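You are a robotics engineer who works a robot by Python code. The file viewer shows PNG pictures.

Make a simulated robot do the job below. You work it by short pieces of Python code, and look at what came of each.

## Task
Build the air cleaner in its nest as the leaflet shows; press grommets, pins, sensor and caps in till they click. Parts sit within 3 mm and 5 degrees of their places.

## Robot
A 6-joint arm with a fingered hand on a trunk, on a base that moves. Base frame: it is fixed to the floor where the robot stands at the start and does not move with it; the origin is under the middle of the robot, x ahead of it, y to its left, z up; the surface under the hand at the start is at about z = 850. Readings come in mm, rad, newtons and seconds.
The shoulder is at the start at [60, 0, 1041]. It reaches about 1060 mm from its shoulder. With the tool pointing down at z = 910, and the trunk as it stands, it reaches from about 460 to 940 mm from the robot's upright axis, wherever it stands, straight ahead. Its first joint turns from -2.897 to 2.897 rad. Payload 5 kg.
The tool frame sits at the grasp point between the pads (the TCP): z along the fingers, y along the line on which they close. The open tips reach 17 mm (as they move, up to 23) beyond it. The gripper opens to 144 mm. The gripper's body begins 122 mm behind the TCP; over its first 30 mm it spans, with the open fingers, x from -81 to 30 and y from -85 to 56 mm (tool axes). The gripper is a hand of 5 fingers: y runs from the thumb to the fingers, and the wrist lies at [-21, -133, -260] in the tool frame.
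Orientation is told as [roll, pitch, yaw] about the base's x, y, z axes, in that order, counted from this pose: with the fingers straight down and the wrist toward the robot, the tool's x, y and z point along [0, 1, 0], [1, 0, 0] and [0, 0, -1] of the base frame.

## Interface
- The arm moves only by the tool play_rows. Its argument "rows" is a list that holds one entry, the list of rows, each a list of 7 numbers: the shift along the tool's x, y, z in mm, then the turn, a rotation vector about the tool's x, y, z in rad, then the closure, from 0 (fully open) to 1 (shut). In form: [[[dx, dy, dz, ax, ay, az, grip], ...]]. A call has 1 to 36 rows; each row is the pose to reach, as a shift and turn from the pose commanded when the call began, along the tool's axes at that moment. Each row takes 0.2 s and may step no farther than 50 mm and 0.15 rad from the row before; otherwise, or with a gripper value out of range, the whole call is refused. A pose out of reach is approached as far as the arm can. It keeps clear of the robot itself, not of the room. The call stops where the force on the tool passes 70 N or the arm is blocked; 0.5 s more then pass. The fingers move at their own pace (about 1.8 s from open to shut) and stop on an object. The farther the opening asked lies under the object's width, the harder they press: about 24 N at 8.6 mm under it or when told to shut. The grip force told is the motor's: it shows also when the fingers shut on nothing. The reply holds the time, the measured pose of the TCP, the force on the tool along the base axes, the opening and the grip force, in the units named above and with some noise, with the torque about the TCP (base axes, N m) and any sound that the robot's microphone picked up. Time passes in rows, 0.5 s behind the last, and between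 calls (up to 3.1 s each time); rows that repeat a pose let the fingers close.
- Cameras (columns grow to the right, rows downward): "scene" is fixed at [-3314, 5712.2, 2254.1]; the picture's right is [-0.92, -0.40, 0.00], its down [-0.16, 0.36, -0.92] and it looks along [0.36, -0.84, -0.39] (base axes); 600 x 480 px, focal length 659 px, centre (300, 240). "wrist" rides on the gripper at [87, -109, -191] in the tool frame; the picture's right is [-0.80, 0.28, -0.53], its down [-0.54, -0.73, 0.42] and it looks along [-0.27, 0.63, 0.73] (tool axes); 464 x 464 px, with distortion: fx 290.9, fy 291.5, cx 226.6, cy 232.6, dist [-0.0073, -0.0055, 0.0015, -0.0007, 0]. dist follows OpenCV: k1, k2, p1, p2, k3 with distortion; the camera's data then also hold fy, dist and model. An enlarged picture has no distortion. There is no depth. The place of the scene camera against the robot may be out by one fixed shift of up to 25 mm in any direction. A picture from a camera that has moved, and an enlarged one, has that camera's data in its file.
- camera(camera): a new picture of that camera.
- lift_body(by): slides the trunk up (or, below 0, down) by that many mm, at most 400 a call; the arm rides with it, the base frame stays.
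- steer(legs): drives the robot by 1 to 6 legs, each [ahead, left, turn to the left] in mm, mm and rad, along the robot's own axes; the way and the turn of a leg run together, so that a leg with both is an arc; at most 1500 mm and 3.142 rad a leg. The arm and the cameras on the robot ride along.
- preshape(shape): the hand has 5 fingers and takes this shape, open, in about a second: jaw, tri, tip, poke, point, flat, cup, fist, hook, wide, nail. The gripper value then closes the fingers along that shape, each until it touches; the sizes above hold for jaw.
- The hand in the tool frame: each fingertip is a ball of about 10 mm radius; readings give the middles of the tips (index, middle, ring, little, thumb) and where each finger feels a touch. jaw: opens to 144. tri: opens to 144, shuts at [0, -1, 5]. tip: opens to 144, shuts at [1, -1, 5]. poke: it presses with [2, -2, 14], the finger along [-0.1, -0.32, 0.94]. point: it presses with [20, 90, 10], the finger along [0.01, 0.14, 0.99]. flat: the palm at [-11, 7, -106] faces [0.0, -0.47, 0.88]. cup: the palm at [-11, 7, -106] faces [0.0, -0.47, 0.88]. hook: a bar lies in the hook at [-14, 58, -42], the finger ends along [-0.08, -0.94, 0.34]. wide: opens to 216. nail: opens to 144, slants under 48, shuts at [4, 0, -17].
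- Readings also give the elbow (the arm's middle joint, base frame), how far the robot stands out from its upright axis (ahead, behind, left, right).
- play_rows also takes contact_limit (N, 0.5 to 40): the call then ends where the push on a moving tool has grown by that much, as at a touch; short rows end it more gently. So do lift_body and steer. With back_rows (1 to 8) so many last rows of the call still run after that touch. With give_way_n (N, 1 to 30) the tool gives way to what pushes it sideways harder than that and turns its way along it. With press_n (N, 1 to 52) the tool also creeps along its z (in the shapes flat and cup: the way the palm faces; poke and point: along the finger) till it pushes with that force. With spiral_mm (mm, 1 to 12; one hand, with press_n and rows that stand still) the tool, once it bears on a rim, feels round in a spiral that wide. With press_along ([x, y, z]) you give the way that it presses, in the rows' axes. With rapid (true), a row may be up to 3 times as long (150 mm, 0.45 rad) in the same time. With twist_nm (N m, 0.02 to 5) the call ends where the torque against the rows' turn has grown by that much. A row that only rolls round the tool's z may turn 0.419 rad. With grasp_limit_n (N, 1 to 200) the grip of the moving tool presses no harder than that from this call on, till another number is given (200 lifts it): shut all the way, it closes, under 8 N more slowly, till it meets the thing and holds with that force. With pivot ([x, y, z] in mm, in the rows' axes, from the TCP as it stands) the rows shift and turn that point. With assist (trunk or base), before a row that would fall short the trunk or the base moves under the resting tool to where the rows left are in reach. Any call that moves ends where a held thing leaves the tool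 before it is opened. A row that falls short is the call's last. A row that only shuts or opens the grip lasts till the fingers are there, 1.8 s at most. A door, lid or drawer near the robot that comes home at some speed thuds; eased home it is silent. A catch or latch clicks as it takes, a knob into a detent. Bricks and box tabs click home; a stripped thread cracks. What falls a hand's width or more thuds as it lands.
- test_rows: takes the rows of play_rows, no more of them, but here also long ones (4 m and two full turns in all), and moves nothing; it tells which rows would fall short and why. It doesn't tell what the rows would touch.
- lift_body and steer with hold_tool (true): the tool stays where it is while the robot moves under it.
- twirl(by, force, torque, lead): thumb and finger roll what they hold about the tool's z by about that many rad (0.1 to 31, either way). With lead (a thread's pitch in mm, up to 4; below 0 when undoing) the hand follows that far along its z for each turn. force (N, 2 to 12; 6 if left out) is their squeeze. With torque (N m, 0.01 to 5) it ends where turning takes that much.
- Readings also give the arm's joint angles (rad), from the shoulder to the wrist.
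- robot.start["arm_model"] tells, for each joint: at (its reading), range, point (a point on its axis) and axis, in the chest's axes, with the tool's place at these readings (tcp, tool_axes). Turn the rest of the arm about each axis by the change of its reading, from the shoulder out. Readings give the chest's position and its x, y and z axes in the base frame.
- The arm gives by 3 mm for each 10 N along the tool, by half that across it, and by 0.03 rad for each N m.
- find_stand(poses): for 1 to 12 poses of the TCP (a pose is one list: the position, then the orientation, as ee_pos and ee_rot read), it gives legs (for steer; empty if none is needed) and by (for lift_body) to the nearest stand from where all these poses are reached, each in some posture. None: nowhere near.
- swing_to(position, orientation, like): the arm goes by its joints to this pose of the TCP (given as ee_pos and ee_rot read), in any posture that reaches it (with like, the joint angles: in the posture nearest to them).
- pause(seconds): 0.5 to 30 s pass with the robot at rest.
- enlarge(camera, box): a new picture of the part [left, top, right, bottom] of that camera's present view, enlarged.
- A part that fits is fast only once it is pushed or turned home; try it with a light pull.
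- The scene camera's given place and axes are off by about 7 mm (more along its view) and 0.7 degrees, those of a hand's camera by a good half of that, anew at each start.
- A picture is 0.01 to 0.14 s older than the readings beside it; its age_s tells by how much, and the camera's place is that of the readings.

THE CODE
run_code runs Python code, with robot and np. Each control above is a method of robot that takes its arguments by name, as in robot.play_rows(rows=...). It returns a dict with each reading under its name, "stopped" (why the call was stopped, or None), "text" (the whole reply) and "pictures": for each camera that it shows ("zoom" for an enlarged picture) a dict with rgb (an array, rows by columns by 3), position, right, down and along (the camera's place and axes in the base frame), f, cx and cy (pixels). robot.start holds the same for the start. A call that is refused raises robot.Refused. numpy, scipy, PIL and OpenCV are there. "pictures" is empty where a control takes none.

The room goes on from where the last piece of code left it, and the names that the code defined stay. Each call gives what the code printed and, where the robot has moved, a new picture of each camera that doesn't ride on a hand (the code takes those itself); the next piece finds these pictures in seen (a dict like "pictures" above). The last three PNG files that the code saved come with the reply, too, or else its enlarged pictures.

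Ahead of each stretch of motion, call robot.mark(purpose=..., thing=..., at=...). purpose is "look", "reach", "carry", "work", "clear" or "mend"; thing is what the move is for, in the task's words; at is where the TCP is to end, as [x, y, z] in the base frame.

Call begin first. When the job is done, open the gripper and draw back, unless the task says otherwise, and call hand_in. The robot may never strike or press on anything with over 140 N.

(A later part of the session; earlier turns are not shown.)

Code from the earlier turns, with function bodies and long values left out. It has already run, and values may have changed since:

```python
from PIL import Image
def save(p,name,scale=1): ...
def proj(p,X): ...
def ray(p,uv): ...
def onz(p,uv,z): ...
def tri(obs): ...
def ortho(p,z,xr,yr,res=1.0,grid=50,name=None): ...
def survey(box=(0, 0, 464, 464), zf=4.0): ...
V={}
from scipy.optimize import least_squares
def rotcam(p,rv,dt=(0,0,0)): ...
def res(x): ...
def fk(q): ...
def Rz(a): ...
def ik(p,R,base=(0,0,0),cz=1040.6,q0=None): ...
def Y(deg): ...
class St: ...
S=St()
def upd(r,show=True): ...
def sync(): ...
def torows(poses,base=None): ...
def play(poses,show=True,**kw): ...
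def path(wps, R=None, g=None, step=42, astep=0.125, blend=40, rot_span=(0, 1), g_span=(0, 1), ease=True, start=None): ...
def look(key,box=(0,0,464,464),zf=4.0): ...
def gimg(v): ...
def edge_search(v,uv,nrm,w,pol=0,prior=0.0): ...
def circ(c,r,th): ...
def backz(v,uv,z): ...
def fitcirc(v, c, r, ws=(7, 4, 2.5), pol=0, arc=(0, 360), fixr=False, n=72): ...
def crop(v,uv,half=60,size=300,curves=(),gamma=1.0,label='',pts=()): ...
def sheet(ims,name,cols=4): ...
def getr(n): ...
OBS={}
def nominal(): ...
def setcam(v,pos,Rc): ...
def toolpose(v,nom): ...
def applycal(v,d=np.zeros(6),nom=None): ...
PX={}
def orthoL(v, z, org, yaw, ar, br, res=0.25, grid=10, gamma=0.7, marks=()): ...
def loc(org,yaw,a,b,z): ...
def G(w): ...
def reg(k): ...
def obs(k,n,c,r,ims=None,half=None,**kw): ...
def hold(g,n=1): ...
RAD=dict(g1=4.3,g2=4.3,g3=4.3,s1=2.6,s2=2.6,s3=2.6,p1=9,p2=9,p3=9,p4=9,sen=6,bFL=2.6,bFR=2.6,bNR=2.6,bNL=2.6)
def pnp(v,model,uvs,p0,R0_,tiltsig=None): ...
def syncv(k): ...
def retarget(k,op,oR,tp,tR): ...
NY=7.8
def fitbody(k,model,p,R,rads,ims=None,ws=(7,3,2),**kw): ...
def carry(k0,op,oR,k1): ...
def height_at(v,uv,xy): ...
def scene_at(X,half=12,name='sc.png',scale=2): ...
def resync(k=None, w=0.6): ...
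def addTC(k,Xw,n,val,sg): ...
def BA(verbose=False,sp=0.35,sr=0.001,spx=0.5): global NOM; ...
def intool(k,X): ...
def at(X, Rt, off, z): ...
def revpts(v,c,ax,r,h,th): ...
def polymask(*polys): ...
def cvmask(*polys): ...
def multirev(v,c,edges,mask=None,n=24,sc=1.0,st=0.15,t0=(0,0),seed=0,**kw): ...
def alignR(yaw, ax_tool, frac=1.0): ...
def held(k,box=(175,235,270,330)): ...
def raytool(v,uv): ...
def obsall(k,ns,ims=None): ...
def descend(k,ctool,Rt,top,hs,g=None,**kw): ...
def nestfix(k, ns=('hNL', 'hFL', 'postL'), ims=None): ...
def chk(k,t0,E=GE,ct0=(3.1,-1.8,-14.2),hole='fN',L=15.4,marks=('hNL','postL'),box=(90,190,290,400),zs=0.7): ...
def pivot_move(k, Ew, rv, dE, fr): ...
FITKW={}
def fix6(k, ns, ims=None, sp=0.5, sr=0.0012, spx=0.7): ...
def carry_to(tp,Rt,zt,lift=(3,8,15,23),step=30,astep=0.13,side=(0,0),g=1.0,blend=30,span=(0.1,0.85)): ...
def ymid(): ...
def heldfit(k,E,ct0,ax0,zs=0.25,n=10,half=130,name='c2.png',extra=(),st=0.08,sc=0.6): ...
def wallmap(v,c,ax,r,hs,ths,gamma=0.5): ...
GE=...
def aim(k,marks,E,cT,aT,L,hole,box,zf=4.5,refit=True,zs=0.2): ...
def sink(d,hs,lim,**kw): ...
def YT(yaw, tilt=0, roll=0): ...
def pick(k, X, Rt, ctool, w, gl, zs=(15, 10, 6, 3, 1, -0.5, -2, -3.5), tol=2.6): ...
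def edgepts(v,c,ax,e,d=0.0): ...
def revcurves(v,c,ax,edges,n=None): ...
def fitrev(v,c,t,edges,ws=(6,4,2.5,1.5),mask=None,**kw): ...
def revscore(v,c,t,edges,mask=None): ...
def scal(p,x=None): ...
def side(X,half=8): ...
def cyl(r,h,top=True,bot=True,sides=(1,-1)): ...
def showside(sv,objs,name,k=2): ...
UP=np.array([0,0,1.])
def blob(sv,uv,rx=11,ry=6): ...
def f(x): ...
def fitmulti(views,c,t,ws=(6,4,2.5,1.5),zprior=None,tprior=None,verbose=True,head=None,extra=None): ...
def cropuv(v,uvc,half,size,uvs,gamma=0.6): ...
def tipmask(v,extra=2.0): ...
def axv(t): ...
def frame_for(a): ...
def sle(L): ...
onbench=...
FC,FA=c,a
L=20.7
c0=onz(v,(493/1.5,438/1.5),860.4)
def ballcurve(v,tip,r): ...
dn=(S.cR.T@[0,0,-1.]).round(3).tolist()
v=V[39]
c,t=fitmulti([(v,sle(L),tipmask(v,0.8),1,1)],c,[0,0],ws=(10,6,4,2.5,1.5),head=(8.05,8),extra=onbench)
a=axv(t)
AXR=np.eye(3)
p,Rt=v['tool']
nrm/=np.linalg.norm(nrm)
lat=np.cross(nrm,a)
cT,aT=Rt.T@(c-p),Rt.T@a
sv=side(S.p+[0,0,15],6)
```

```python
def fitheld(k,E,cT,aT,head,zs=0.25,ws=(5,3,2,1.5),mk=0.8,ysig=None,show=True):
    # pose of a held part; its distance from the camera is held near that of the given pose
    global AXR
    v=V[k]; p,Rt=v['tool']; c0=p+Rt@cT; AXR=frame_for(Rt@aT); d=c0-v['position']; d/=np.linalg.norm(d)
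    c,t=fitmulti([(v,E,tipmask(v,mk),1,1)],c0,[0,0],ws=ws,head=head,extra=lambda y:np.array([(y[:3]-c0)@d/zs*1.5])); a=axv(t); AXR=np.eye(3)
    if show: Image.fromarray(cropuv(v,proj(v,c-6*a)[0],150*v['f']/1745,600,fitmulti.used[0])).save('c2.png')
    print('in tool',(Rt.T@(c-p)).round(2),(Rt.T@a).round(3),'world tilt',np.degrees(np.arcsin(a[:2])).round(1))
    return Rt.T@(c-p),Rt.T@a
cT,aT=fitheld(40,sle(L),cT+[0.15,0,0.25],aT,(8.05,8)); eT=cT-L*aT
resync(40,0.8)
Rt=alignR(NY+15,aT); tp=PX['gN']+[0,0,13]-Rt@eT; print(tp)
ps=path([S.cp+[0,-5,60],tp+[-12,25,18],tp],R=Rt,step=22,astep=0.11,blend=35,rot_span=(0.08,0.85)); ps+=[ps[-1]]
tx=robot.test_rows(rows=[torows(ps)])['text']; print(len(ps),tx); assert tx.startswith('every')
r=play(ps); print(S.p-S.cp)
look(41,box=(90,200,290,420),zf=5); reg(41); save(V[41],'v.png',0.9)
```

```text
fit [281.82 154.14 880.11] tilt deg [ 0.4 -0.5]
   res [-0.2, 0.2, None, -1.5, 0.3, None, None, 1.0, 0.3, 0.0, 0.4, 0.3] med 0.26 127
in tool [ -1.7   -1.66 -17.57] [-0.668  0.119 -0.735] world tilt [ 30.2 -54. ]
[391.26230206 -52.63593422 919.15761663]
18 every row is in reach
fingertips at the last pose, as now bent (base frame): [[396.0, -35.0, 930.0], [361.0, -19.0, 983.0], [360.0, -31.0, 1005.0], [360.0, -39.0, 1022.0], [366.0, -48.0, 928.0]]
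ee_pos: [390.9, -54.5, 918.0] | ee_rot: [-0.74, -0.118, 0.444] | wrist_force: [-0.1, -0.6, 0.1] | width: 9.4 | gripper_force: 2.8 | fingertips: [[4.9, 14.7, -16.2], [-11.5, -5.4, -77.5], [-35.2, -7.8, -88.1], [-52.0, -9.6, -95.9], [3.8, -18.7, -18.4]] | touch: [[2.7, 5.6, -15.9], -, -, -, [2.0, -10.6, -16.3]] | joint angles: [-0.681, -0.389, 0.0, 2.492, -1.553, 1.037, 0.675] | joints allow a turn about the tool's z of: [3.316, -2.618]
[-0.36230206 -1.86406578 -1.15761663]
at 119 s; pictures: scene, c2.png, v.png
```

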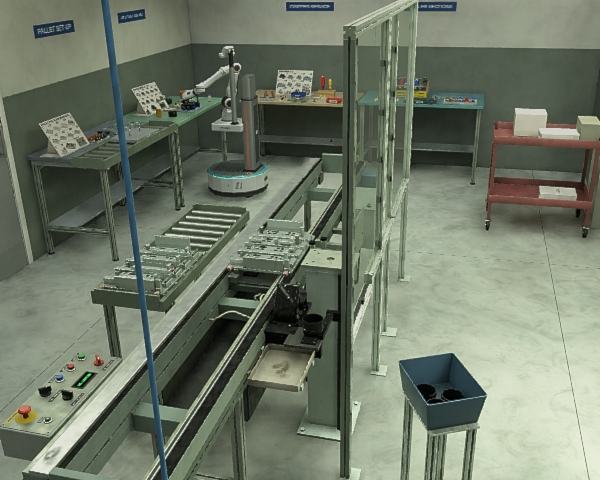

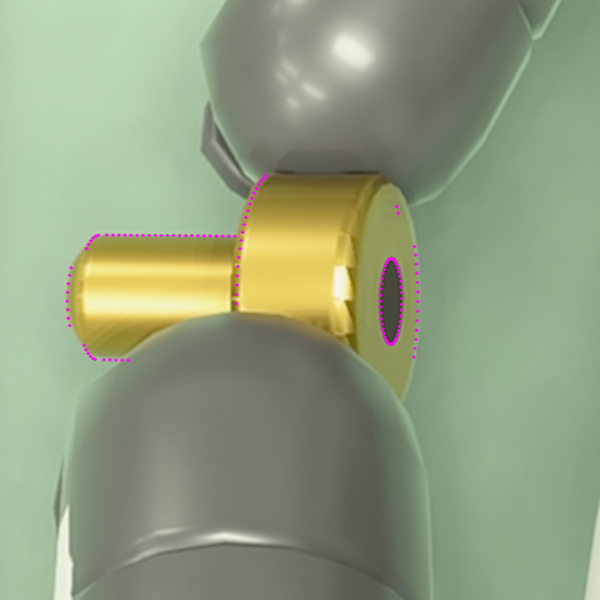

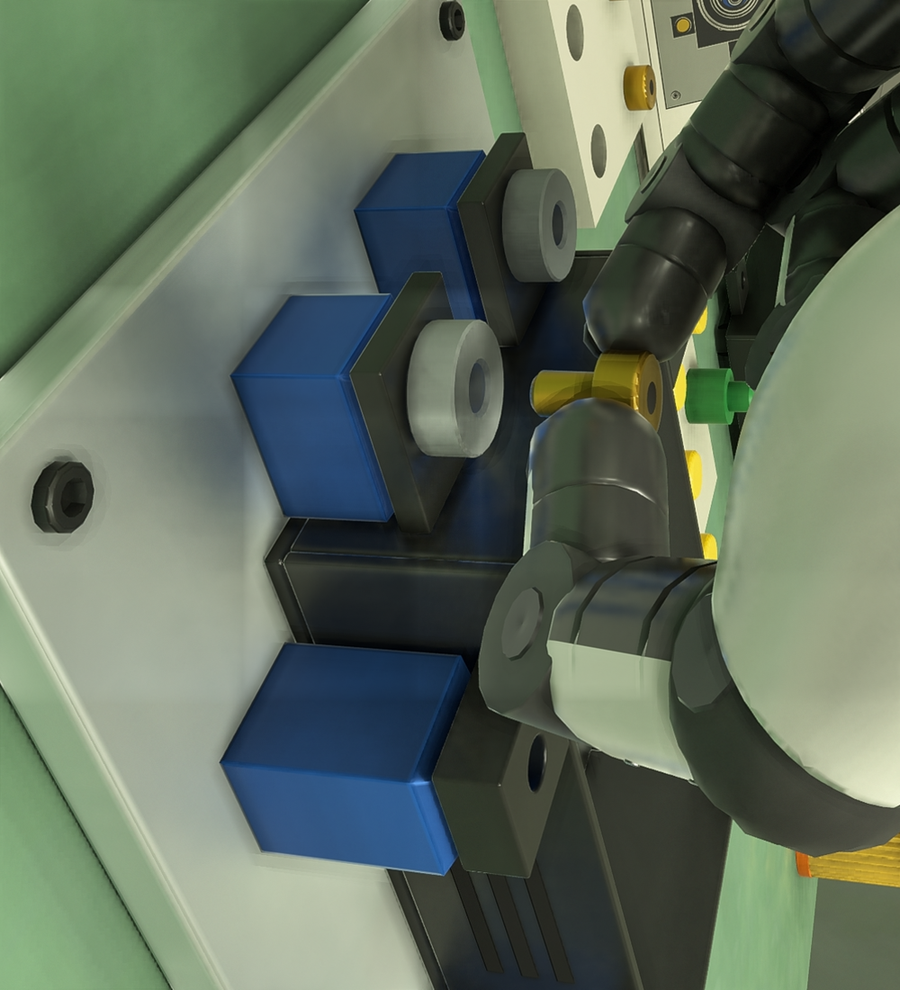

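```python
ims=[]
PX['gN']=np.array([383.72,-44.53,899.0]); PX['gF']=np.array([437.08,-37.06,899.0])
obsall(35,['gN','bNL','bFL','hNL'],ims); obsall(41,['gN','gF','bNL','bFL','hNL','s2'],ims); obs(35,'gR',PX['gR']-[0,0,0.6],4.37,ims,ws=(8,4,2))
sheet(ims,'c.png',6); BA()
print({n:PX[n].round(2).tolist() for n in ('gN','gF','bNL','fN')},'gR z',height_at(V[35],OBS[35,'gR'],PX['gR']))
cT,aT=fitheld(41,sle(L),cT,aT,(8.05,8)); eT=cT-L*aT
p,Rt=V[41]['tool']; print('end-hole',(p+Rt@eT-PX['gN']).round(2))
sv=side(PX['gN']+[0,0,15],6); SEs=[('L',8,-1.5,-7,1),('L',8,-1.5,-7,-1),('L',4,-10,-19,1),('L',4,-10,-19,-1),(4,-20.5,-40,40)]
im=showside(sv,[(p+Rt@cT,Rt@aT,SEs),(PX['gN']+[0,0,0.6],UP,cyl(12,8.1))],None,4); u=(proj(sv,PX['gN']+[0,0,15])[0]*4).astype(int); Image.fromarray(im[u[1]-250:u[1]+250,u[0]-300:u[0]+300]).save('sc.png')
```

```text
numpy/_core/fromnumeric.py:3860: RuntimeWarning: Mean of empty slice.
  return _methods._mean(a, axis=axis, dtype=dtype,
numpy/_core/_methods.py:144: RuntimeWarning: invalid value encountered in divide
  ret = ret.dtype.type(ret / rcount)
numpy/_core/_methods.py:144: RuntimeWarning: invalid value encountered in scalar divide
  ret = ret.dtype.type(ret / rcount)
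mount [-0.2  -3.65 -2.92] [-0.0053 -0.0011  0.0061] sd [0.24 0.24 0.38] rms px 0.2 TC [ 0.9 -1.4  0.1 -0.5  0.6] last view [-0.44  0.45  0.08] [-0.0001 -0.     -0.0004]
{'gN': [383.21, -44.44, 900.26], 'gF': [437.12, -37.29, 900.24], 'bNL': [324.26, -26.76, 864.67], 'fN': [383.65, -44.44, 891.55]} gR z (np.float64(900.2868390722526), np.float64(0.41230606477494425))
fit [382.81 -45.64 932.05] tilt deg [-2.8 -0.1]
   res [-0.0, -0.0, None, -0.7, -0.7, None, None, 1.0, 0.0, -0.4, -0.7, -1.2] med 0.28 124
in tool [ -1.43  -1.64 -17.59] [-0.656  0.074 -0.751] world tilt [-2.8 -0. ]
end-hole [ 0.6  -1.19 11.11]
at 119 s; pictures: c.png, c2.png, sc.png
```

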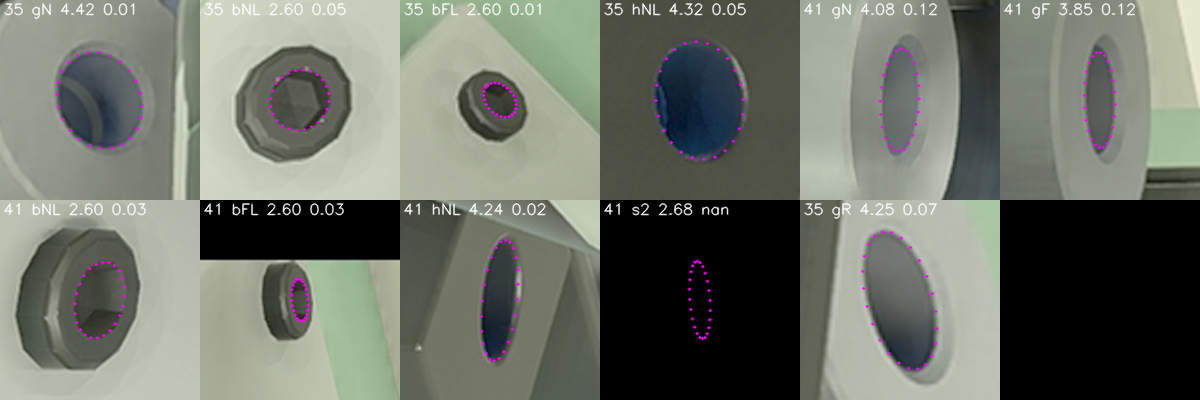

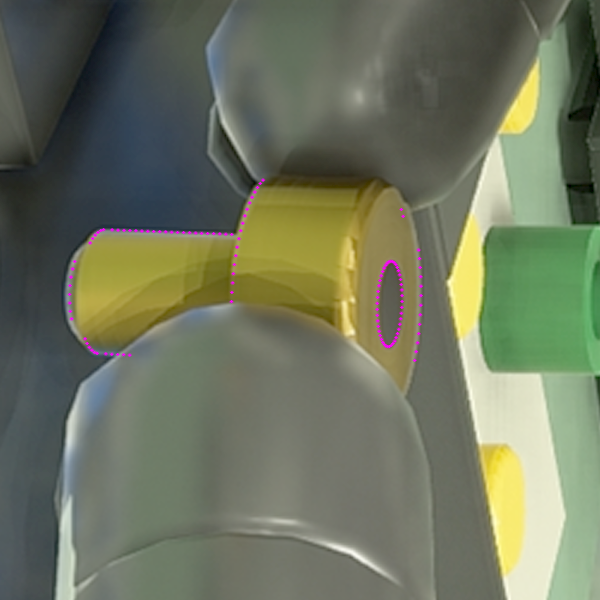

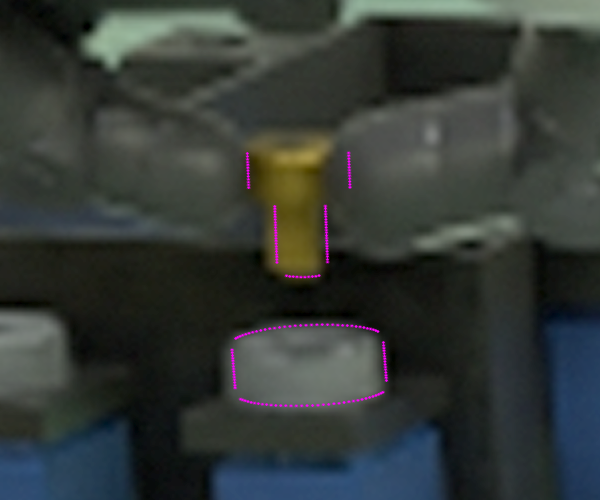

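```python
for key in ((41,'s2'),(41,'gN'),(41,'gF'),(41,'hNL')): OBS.pop(key)
PX['gN']=np.array([383.7,-44.5,899.4]); PX['gF']=np.array([437.1,-37.1,899.4]); BA()
GS=[(5.05,0,0,360),(11.45,0,-80,80),(12.0,-0.6,-80,80),(11.6,-0.1,110,250),(12.0,-8.1,-80,80),('L',12,-1,-7.5,1),('L',12,-1,-7.5,-1)]
GE0=GE[:8]
c,t=fitmulti([(V[41],GS,None,1,1),(V[35],GE0,tipmask(V[35]),1,1),(V[34],GE0,tipmask(V[34]),0.001,0)][:2],[383.6,-44.5,900.0],[0,0],ws=(5,3,2,1.5),tprior=(0,0.003))
ims=[cropuv(V[41],proj(V[41],c)[0],110,500,fitmulti.used[0]),cropuv(V[35],proj(V[35],c)[0],80,500,fitmulti.used[1])]
GN=c; sheet(ims,'c.png',2)
cT,aT=fitheld(41,sle(L),cT,aT,(8.05,8)); eT=cT-L*aT
p,Rt=V[41]['tool']; print('end-hole',(p+Rt@eT-GN).round(2))
```

```text
mount [-0.25 -3.76 -2.83] [-0.0058 -0.0008  0.0061] sd [0.24 0.25 0.39] rms px 0.17 TC [ 0.9 -1.4  0.1 -0.5  0.6] last view [-0.18  0.44 -0.22] [ 0.0002 -0.0001  0.0005]
fit [383.52 -44.51 900.51] tilt deg [-0.  0.]
   res [-0.3, -0.0, 0.5, -0.3, -1.3, 0.0, -0.0] med 0.26 230
   res [-0.0, -0.5, 0.0, 0.2, 0.4, -0.3, 0.0, 0.3] med 0.27 229
fit [382.93 -45.64 931.76] tilt deg [ 0.  -0.1]
   res [-0.0, -0.0, None, -0.7, -0.7, None, None, 0.7, -0.0, -0.3, -0.7, -1.2] med 0.27 125
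in tool [ -1.38  -1.75 -17.65] [-0.657  0.073 -0.75 ] world tilt [-2.8 -0.1]
end-hole [ 0.42 -1.08 10.57]
at 119 s; pictures: c.png, c2.png
```

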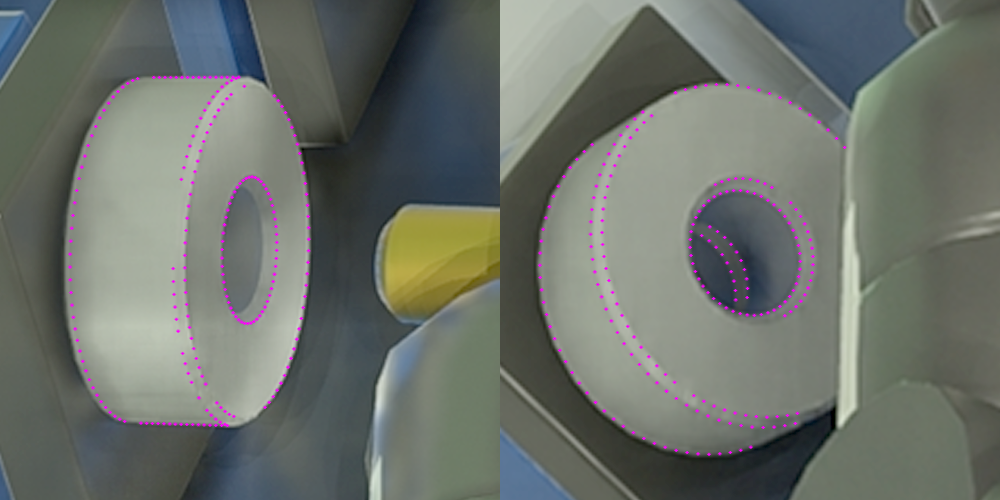

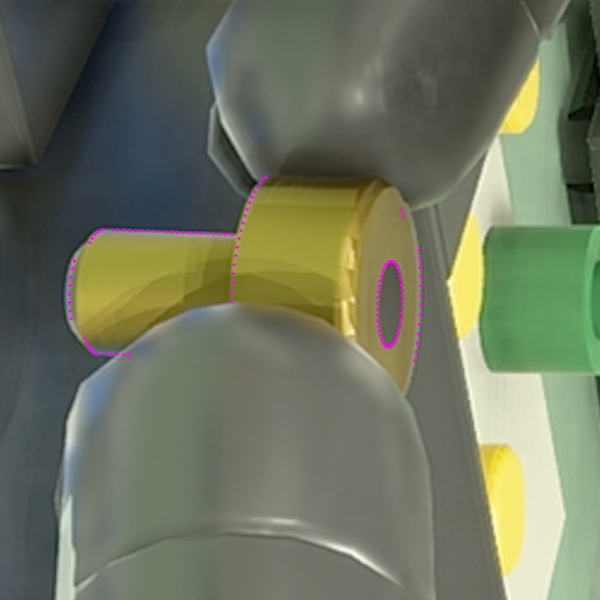

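```python
MODEL={}
def markuv(k,n,ims=None):
    v=V[k]
    if n in MODEL:
        c,t=fitmulti([(v,MODEL[n],tipmask(v,1.5),v['f']/1164,1)],PX[n],[0,0],ws=(7,4,2.5,1.5),tprior=(0,0.002),zprior=(PX[n][2],0.3),verbose=False)
        if ims is not None: ims.append(cropuv(v,proj(v,c)[0],100*v['f']/1450,200,fitmulti.used[0]))
        return proj(v,c)[0]
    kw=dict(pol=-1) if n[:4]=='post' else dict(pol=1,fixr=True) if n in('bFL','bNL','bFR','bNR') else {}
    kw.update(FITKW.get(n,{})); kw.setdefault('ws',(9*v['f']/1164,4,2))
    obs(k,'tmp',PX[n],RAD[n],ims,**kw); return OBS.pop((k,'tmp'))
def fix6(k,ns,ims=None,sp=0.5,sr=0.0012,spx=0.7):
    v=V[k]; applycal(v); U=np.array([markuv(k,n,ims) for n in ns]); X=np.array([PX[n] for n in ns]); k4=1163.6/v['f']
    def f(d):
        applycal(v,d); f.e=(proj(v,X)-U)*k4; e=f.e.ravel()/spx
        return np.r_[e/np.sqrt(np.sqrt(1+e*e/4)),d[:3]/sp,d[3:]/sr]
    s=least_squares(f,np.zeros(6),x_scale=[1,1,1,.003,.003,.003]); f(s.x)
    print('fix',s.x[:3].round(2),s.x[3:].round(4),'px',f.e.round(1).tolist())
PX['GN']=GN; MODEL['GN']=GS
c,t=fitmulti([(V[41],GS,None,1,1),(V[16],GE0,tipmask(V[16]),1,1)],[437.1,-37.1,900.4],[0,0],ws=(5,3,2,1.5),tprior=(0,0.003)); PX['GF']=c; MODEL['GF']=GS
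Rt=alignR(NY+15,aT)
r=descend(41,eT,Rt,GN,(8,5,2.8,2.2,2.2))
look(42,box=(90,200,290,380),zf=5); reg(42); ims=[]; fix6(42,['GN','GF','bNL'],ims); sheet(ims,'c.png',3)
cT,aT=fitheld(42,sle(L),cT,aT,(8.05,8)); eT=cT-L*aT
p,Rt=V[42]['tool']; d=p+Rt@eT-GN; print('end-hole',d.round(2))
```

```text
fit [437.15 -37.15 900.54] tilt deg [-0.  0.]
   res [-0.0, -0.0, 0.2, 0.0, -1.2, -0.3, 0.5] med 0.25 238
   res [0.0, -0.8, -0.3, -0.0, 0.2, -0.3, 0.0, 0.0] med 0.24 241
ee_pos: [390.9, -53.7, 910.1] | ee_rot: [-0.721, -0.076, 0.424] | wrist_force: [0.4, 0.2, -0.3] | width: 9.5 | gripper_force: 3.0 | fingertips: [[4.9, 14.7, -16.2], [-12.1, -5.1, -77.1], [-35.2, -7.8, -88.1], [-52.0, -9.6, -95.9], [3.8, -18.7, -18.4]] | touch: [[4.3, 6.3, -16.0], -, -, -, [1.8, -10.0, -16.1]] | joint angles: [-0.668, -0.354, 0.0, 2.464, -1.499, 1.033, 0.639] | joints allow a turn about the tool's z of: [3.316, -2.618]
from seat [ 0.47 -0.69  2.91]
fix [0.13 0.38 0.41] [-0.0001 -0.      0.0005] px [[-0.0, 0.0], [0.2, -0.7], [-0.0, 0.2]]
fit [383.52 -44.05 924.02] tilt deg [-0.2  0.6]
   res [-0.0, 0.3, None, -0.5, -0.4, None, None, 0.3, -0.0, -0.2, -0.3, 0.5] med 0.27 124
in tool [ -1.45  -1.79 -17.69] [-0.649  0.074 -0.757] world tilt [-0.4  0.7]
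end-hole [0.15 0.22 2.82]
at 120 s; pictures: scene, c.png, c2.png
```

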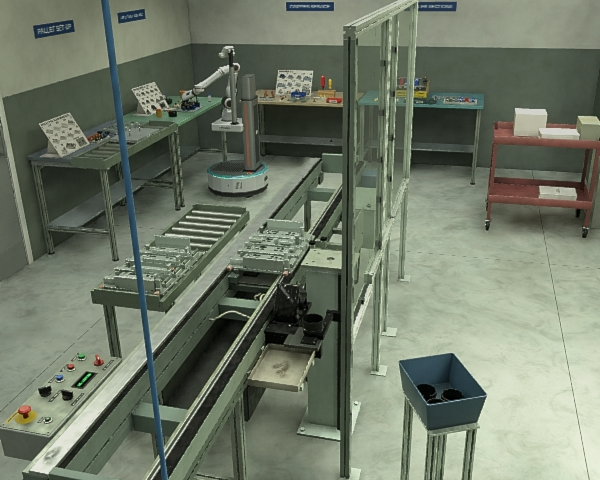

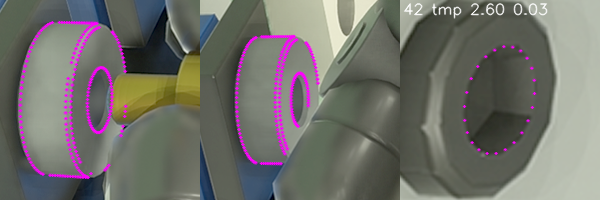

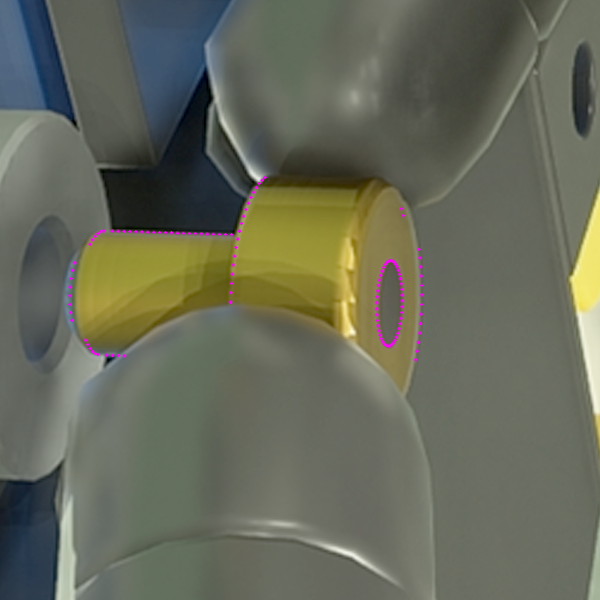

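```python
r=sink(d,(0.5,2,3.5,5,6.5,8,9,10),2.0)
look(43,box=(130,230,290,370),zf=5); reg(43); save(V[43],'v.png',1.2)
```

```text
ee_pos: [390.9, -52.4, 904.1] | ee_rot: [-0.72, -0.076, 0.426] | wrist_force: [0.7, -0.5, 0.1] | width: 9.7 | gripper_force: 2.8 | fingertips: [[4.9, 14.7, -16.2], [-12.1, -5.1, -77.1], [-35.2, -7.8, -88.1], [-52.0, -9.6, -95.9], [3.8, -18.7, -18.4]] | touch: [[2.5, 6.1, -15.2], -, -, -, [1.9, -9.7, -15.5]] | joint angles: [-0.668, -0.342, 0.0, 2.471, -1.511, 1.025, 0.665] | joints allow a turn about the tool's z of: [3.316, -2.618] | stopped in row 7: the force on the tool changed by as much as was asked; the commanded pose now lies on the row's line, as far along as the tool got
sank [ 0.63  0.83 -5.29]
at 122 s; pictures: scene, v.png
```

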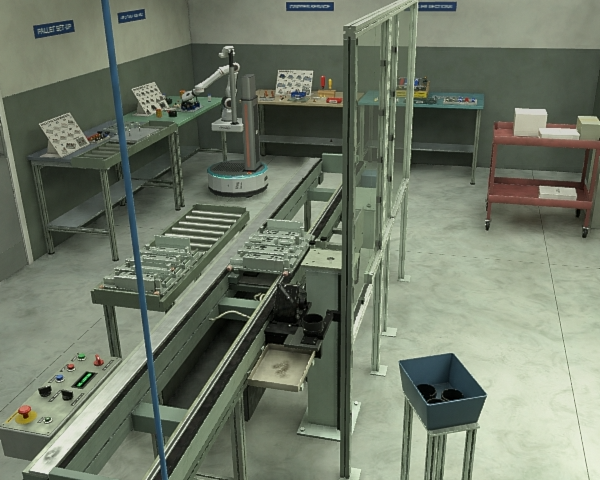

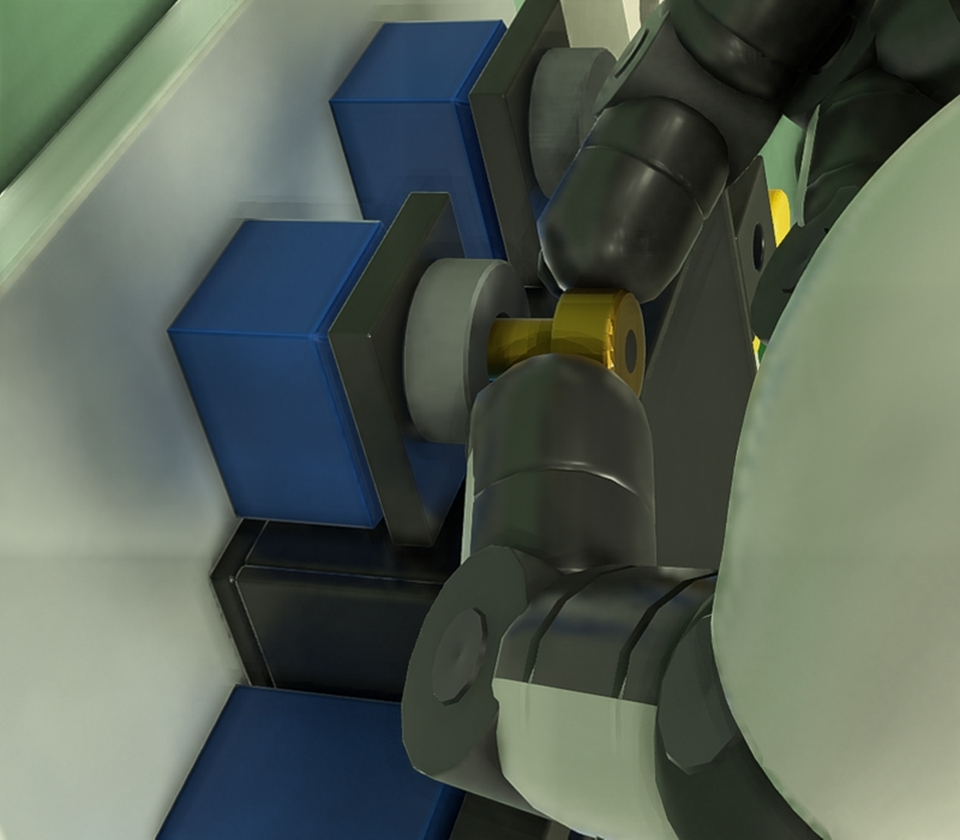

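```python
fix6(43,['GN','GF'])
c2,a2=fitheld(43,sle(L)[:9],cT,aT,(8.05,8)); p,Rt=V[43]['tool']; print('end-hole',(p+Rt@(c2-L*a2)-GN).round(2),'top',(p+Rt@c2-GN).round(2))
for nm,i in (('index',0),('thumb',4)): print(nm,(p+Rt@np.array(S.r['fingertips'][i])-GN).round(1))
sv=side(PX['gN']+[0,0,15],6); im=showside(sv,[],None,4); u=(proj(sv,PX['gN']+[0,0,15])[0]*4).astype(int); Image.fromarray(im[u[1]-300:u[1]+300,u[0]-500:u[0]+500]).save('sc.png')
```

```text
fix [-0.36 -0.08 -0.27] [ 0.     -0.0004  0.0001] px [[-0.8, 0.3], [0.7, -0.2]]
fit [383.81 -43.62 918.34] tilt deg [1.  0.7]
   res [0.0, 0.1, None, -0.5, -0.5, None, None, 1.0, -0.0] med 0.26 102
in tool [ -1.6   -1.76 -17.82] [-0.645  0.094 -0.759] world tilt [0.5 1.3]
end-hole [ 0.09  0.42 -2.87] top [ 0.29  0.89 17.83]
index [14.  11.3 13.6]
thumb [-16.7  -1.9  13.4]
at 122 s; pictures: c2.png, sc.png
```

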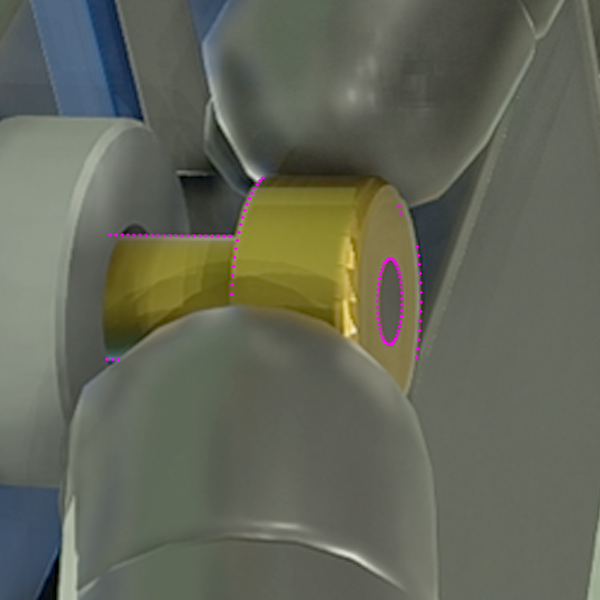

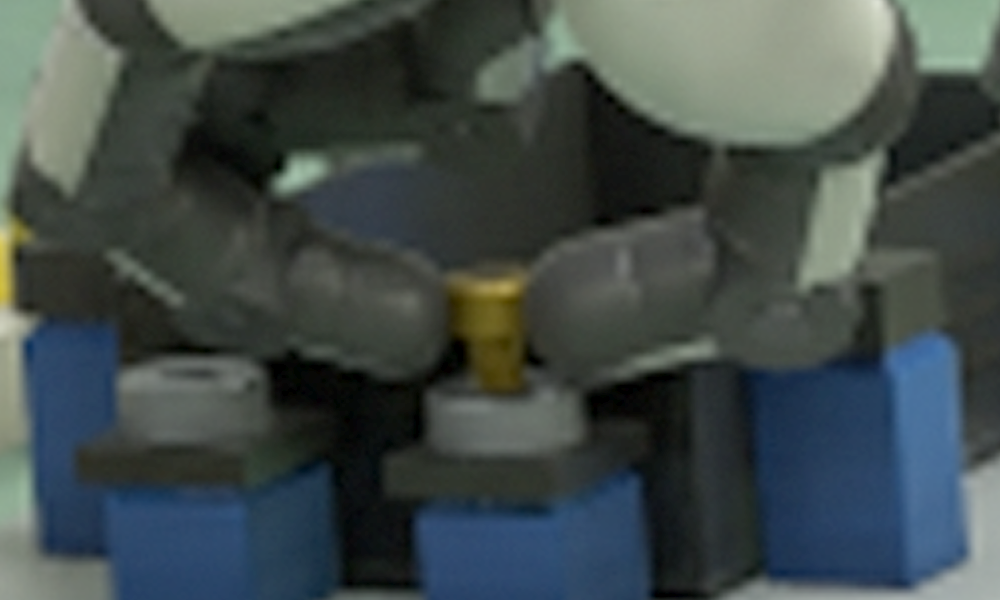

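```python
r=sink([0.2,0.6],(0.5,1.5,2.5,3.5,4.5),4.0)
look(44,box=(130,230,290,370),zf=5); reg(44); fix6(44,['GN','GF'])
c2,a2=fitheld(44,sle(L)[:7],c2,a2,(8.05,8)); p,Rt=V[44]['tool']; print('end-hole',(p+Rt@(c2-L*a2)-GN).round(2),'top',(p+Rt@c2-GN).round(2))
```

```text
ee_pos: [391.2, -53.5, 903.8] | ee_rot: [-0.72, -0.076, 0.426] | wrist_force: [-0.1, 0.8, 1.1] | width: 9.7 | gripper_force: 3.5 | fingertips: [[5.1, 12.9, -15.9], [-12.0, -4.3, -78.1], [-35.2, -7.8, -88.1], [-52.0, -9.6, -95.9], [2.8, -19.3, -18.0]] | touch: [[2.6, 4.5, -15.6], -, -, -, [5.2, -11.0, -14.0]] | joint angles: [-0.667, -0.346, 0.0, 2.475, -1.51, 1.023, 0.665] | joints allow a turn about the tool's z of: [3.316, -2.618] | stopped in row 4: the force on the tool changed by as much as was asked; the commanded pose now lies on the row's line, as far along as the tool got
sank [ 0.5 -0.5 -0.3]
fix [0.06 0.36 0.14] [ 0.0001 -0.0004  0.0002] px [[-0.5, 0.2], [0.7, -0.5]]
fit [383.54 -44.59 918.05] tilt deg [ 0.3 -0.2]
   res [-0.0, 0.2, None, None, -0.4, None, None] med 0.28 73
in tool [ -1.6   -1.83 -17.81] [-0.648  0.097 -0.755] world tilt [0.9 1.1]
end-hole [-0.31 -0.48 -3.16] top [ 0.02 -0.08 17.53]
at 123 s; pictures: scene, c2.png
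```

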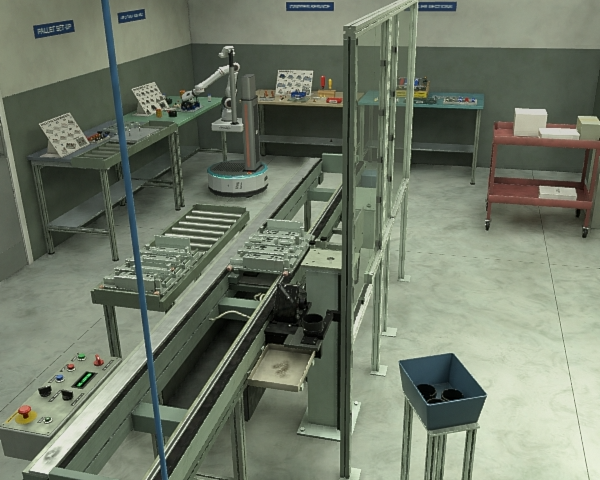

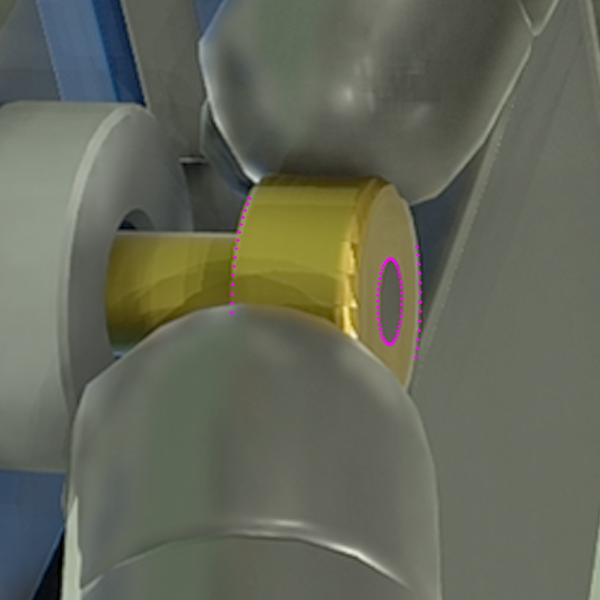

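```python
r=play([(S.cp+[0,0,0.5],S.cR,G(18))]*3)
look(45,box=(130,230,290,370),zf=5); reg(45); save(V[45],'v.png',1.2)
```

```text
ee_pos: [391.3, -53.7, 903.5] | ee_rot: [-0.723, -0.075, 0.423] | wrist_force: [-0.3, 0.0, -0.4] | mean force: [-0.13, 0.14, 0.18] | width: 19.2 | gripper_force: 0.1 | fingertips: [[4.0, 20.7, -16.0], [-11.7, -5.0, -68.0], [-34.9, -10.4, -80.3], [-51.5, -12.0, -89.3], [2.6, -20.9, -18.3]] | joint angles: [-0.665, -0.344, 0.0, 2.475, -1.511, 1.023, 0.667] | joints allow a turn about the tool's z of: [3.316, -2.618]
at 125 s; pictures: scene, v.png
```

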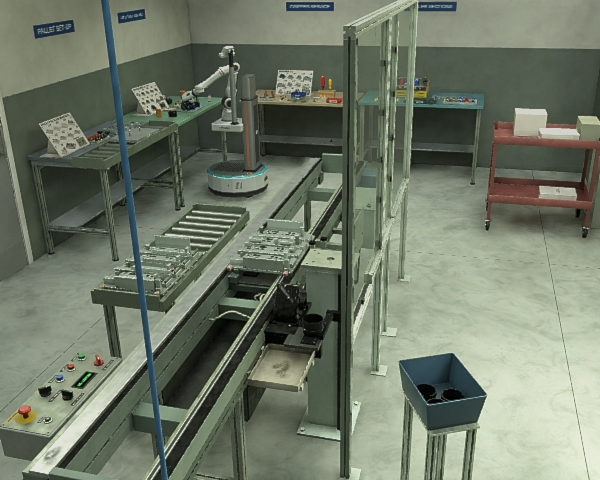

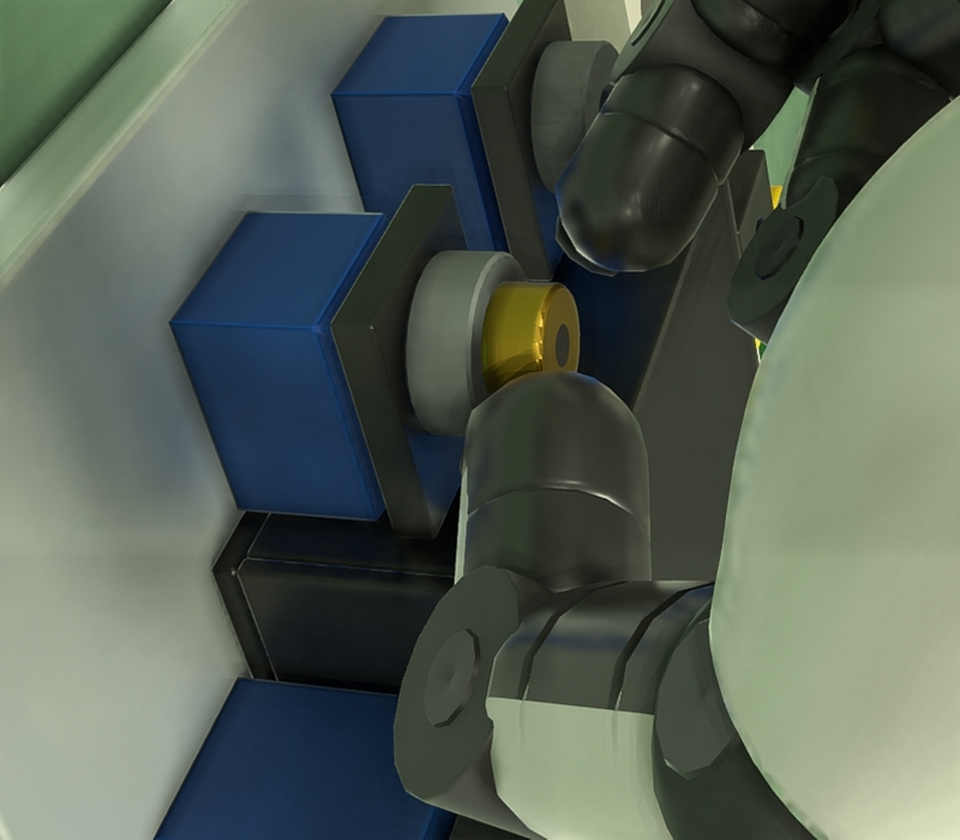

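```python
ims=[]; fix6(45,['GN','GF'],ims)
v=V[45]; E=sle(L)[:7]
c,t=fitmulti([(v,E,tipmask(v,0.8),1,1)],GN+[0,0,8.3],[0,0],ws=(8,5,3,2),tprior=(0,0.02),extra=lambda y:(y[:2]-GN[:2])/0.15); print('sleeve top over grommet top',c[2]-GN[2])
Image.fromarray(crop(v,proj(v,c-[0,0,6])[0],110,800,[],0.6)).save('c.png')
```

```text
fix [0.06 0.41 0.15] [ 0.0001 -0.0004  0.0002] px [[-0.6, 0.3], [0.8, -0.6]]
fit [383.62 -44.27 908.58] tilt deg [-1.2  0.2]
   res [0.0, 0.1, None, -0.9, -0.2, None, 0.2] med 0.25 115
sleeve top over grommet top 8.07103885912943
at 125 s; pictures: c.png
```

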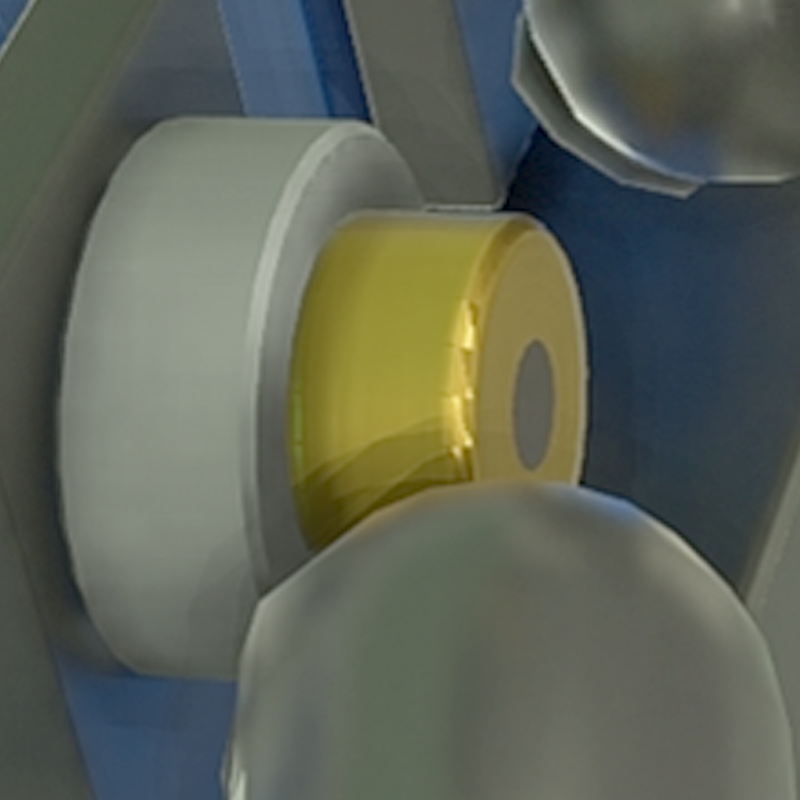

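```python
syncv(45)
robot.mark(purpose='clear',thing='sleeve',at=(S.cp+[0,0,35]).round().tolist())
Rt=YT(30,-1.5); t=PX['s2']-Rt@np.array([3.0,-1.5,-13.2])+[0,0,13]
p0=S.cp.copy(); up=[(p0+[0,1,h],S.cR,G(26)) for h in (4,12)]
ps=up+path([p0+[5,5,45],t+[-25,0,45],t],R=Rt,step=32,astep=0.12,blend=30,rot_span=(0.08,0.75),start=up[-1]); ps+=[ps[-1]]
robot.mark(purpose='reach',thing='sleeve',at=(t-[0,0,13]).round().tolist())
print(len(ps)); r=play(ps); print(S.p-S.cp)
look(46,box=(100,200,330,430),zf=4); reg(46); save(V[46],'v.png',1)
```

```text
14
ee_pos: [617.0, -28.6, 871.5] | ee_rot: [0.005, -0.022, 0.523] | wrist_force: [-0.4, 0.7, -0.8] | width: 25.3 | gripper_force: 0.0 | fingertips: [[4.5, 22.5, -15.9], [-12.3, -6.9, -66.7], [-34.7, -10.3, -79.0], [-51.0, -11.8, -86.9], [2.3, -25.3, -18.0]] | joint angles: [0.014, 0.271, 0.0, 1.745, 0.332, 0.642, -0.918] | joints allow a turn about the tool's z of: [0.175, -1.745]
[-0.68549527 -1.28703117 -2.99925661]
at 128 s; pictures: scene, v.png
```

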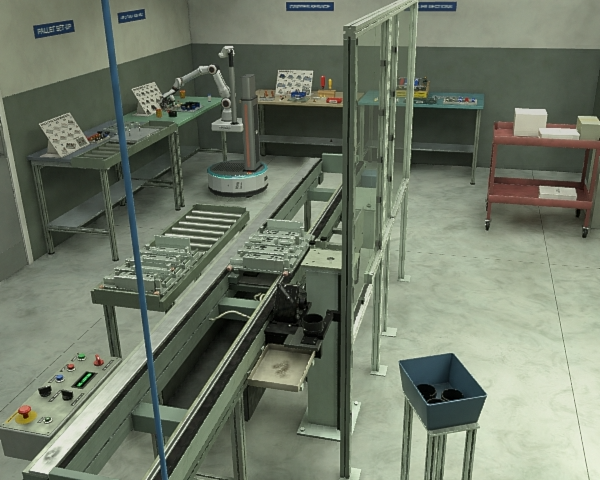

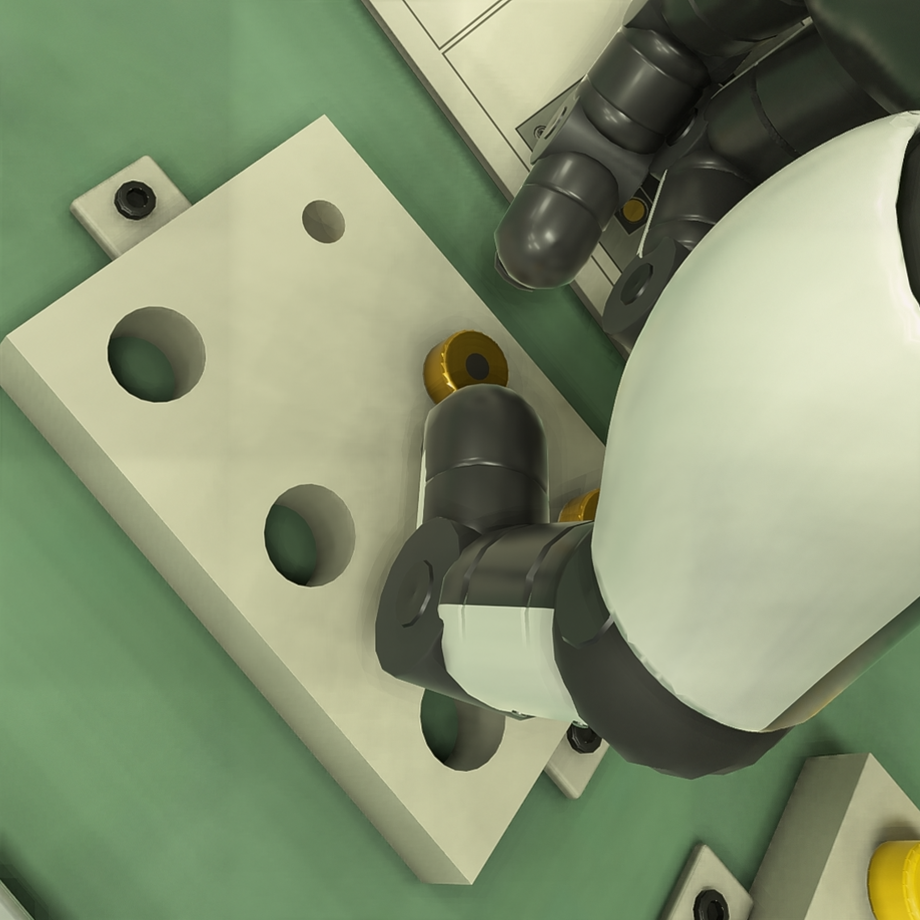

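```python
fix6(46,['t1','t2','s2']); print(intool(46,PX['s2']))
r=pick(46,PX['s2'],YT(30,-1.5),(2.6,-1.7,-13.2),26,6,zs=(7,4,2,0.5,-1,-2.5,-4))
p0=S.cp.copy(); print(p0)
sh=Rz(np.radians(NY))@np.array([-12,0,0.]); zs_=866+10.9
robot.mark(purpose='carry',thing='sleeve',at=[*(p0+sh)[:2].round().tolist(),877])
ps=[(np.r_[(p0+sh*f)[:2],z],S.cR,1.0) for f,z in ((0,p0[2]+3),(0,p0[2]+8),(0,p0[2]+15),(0,881),(0.35,882),(0.85,881.5),(1,879.5),(1,zs_+0.5),(1,zs_-0.6))]
r=play(ps); print(S.p-S.cp)
look(47,box=(150,220,290,360),zf=6); reg(47); save(V[47],'v.png',1.1)
sv=side(S.p,6); im=showside(sv,[],None,4); u=(proj(sv,S.p)[0]*4).astype(int); Image.fromarray(im[u[1]-300:u[1]+200,u[0]-400:u[0]+400]).save('sc.png')
```

```text
fix [0.33 0.76 0.16] [ 0.0001 -0.0001 -0.0004] px [[0.3, 0.1], [-2.5, -0.2], [0.5, -0.2]]
[ 3.08 -2.14 -2.41]
ee_pos: [617.2, -25.2, 860.6] | ee_rot: [-0.001, -0.026, 0.523] | wrist_force: [-0.6, -0.3, 0.5] | width: 26.5 | gripper_force: 0.1 | fingertips: [[3.1, 22.9, -15.7], [-12.3, -6.9, -66.7], [-34.7, -10.3, -79.0], [-51.0, -11.8, -86.9], [2.3, -25.3, -18.0]] | touch: [[7.1, 18.4, -4.9], -, -, -, -] | joint angles: [0.009, 0.279, 0.0, 1.766, 0.356, 0.604, -0.927] | joints allow a turn about the tool's z of: [0.0, -1.745] | stopped in row 7: the force on the tool changed by as much as was asked; the commanded pose now lies on the row's line, as far along as the tool got
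from aim [-0.46  1.67 -0.9 ]
ee_pos: [616.5, -25.8, 860.4] | ee_rot: [-0.001, -0.026, 0.523] | wrist_force: [-0.6, -0.3, 3.3] | mean force: [-0.35, -0.44, 2.59] | width: 11.1 | gripper_force: 5.0 | fingertips: [[4.9, 14.8, -16.7], [-11.8, -5.6, -77.0], [-35.2, -10.1, -86.7], [-51.1, -10.0, -95.8], [4.3, -17.5, -18.2]] | touch: [[2.4, 7.5, -12.9], -, -, -, [2.5, -11.4, -12.9]] | joint angles: [0.009, 0.279, 0.0, 1.766, 0.356, 0.602, -0.927] | joints allow a turn about the tool's z of: [0.0, -1.745]
[617.658641   -26.86659293 859.2       ]
ee_pos: [605.6, -28.4, 875.3] | ee_rot: [-0.001, -0.026, 0.523] | wrist_force: [0.2, 0.7, 0.5] | width: 9.3 | gripper_force: 2.8 | fingertips: [[3.8, 14.0, -16.2], [-11.9, -4.9, -76.4], [-35.2, -8.1, -87.8], [-52.2, -10.1, -95.4], [4.3, -17.5, -18.2]] | touch: [[1.7, 6.7, -8.6], -, -, -, [1.8, -8.4, -8.3]] | joint angles: [0.009, 0.23, 0.0, 1.789, 0.328, 0.628, -0.911] | joints allow a turn about the tool's z of: [0.175, -1.745]
[-0.16966691  0.0951798  -1.        ]
at 134 s; pictures: scene, v.png, sc.png
```

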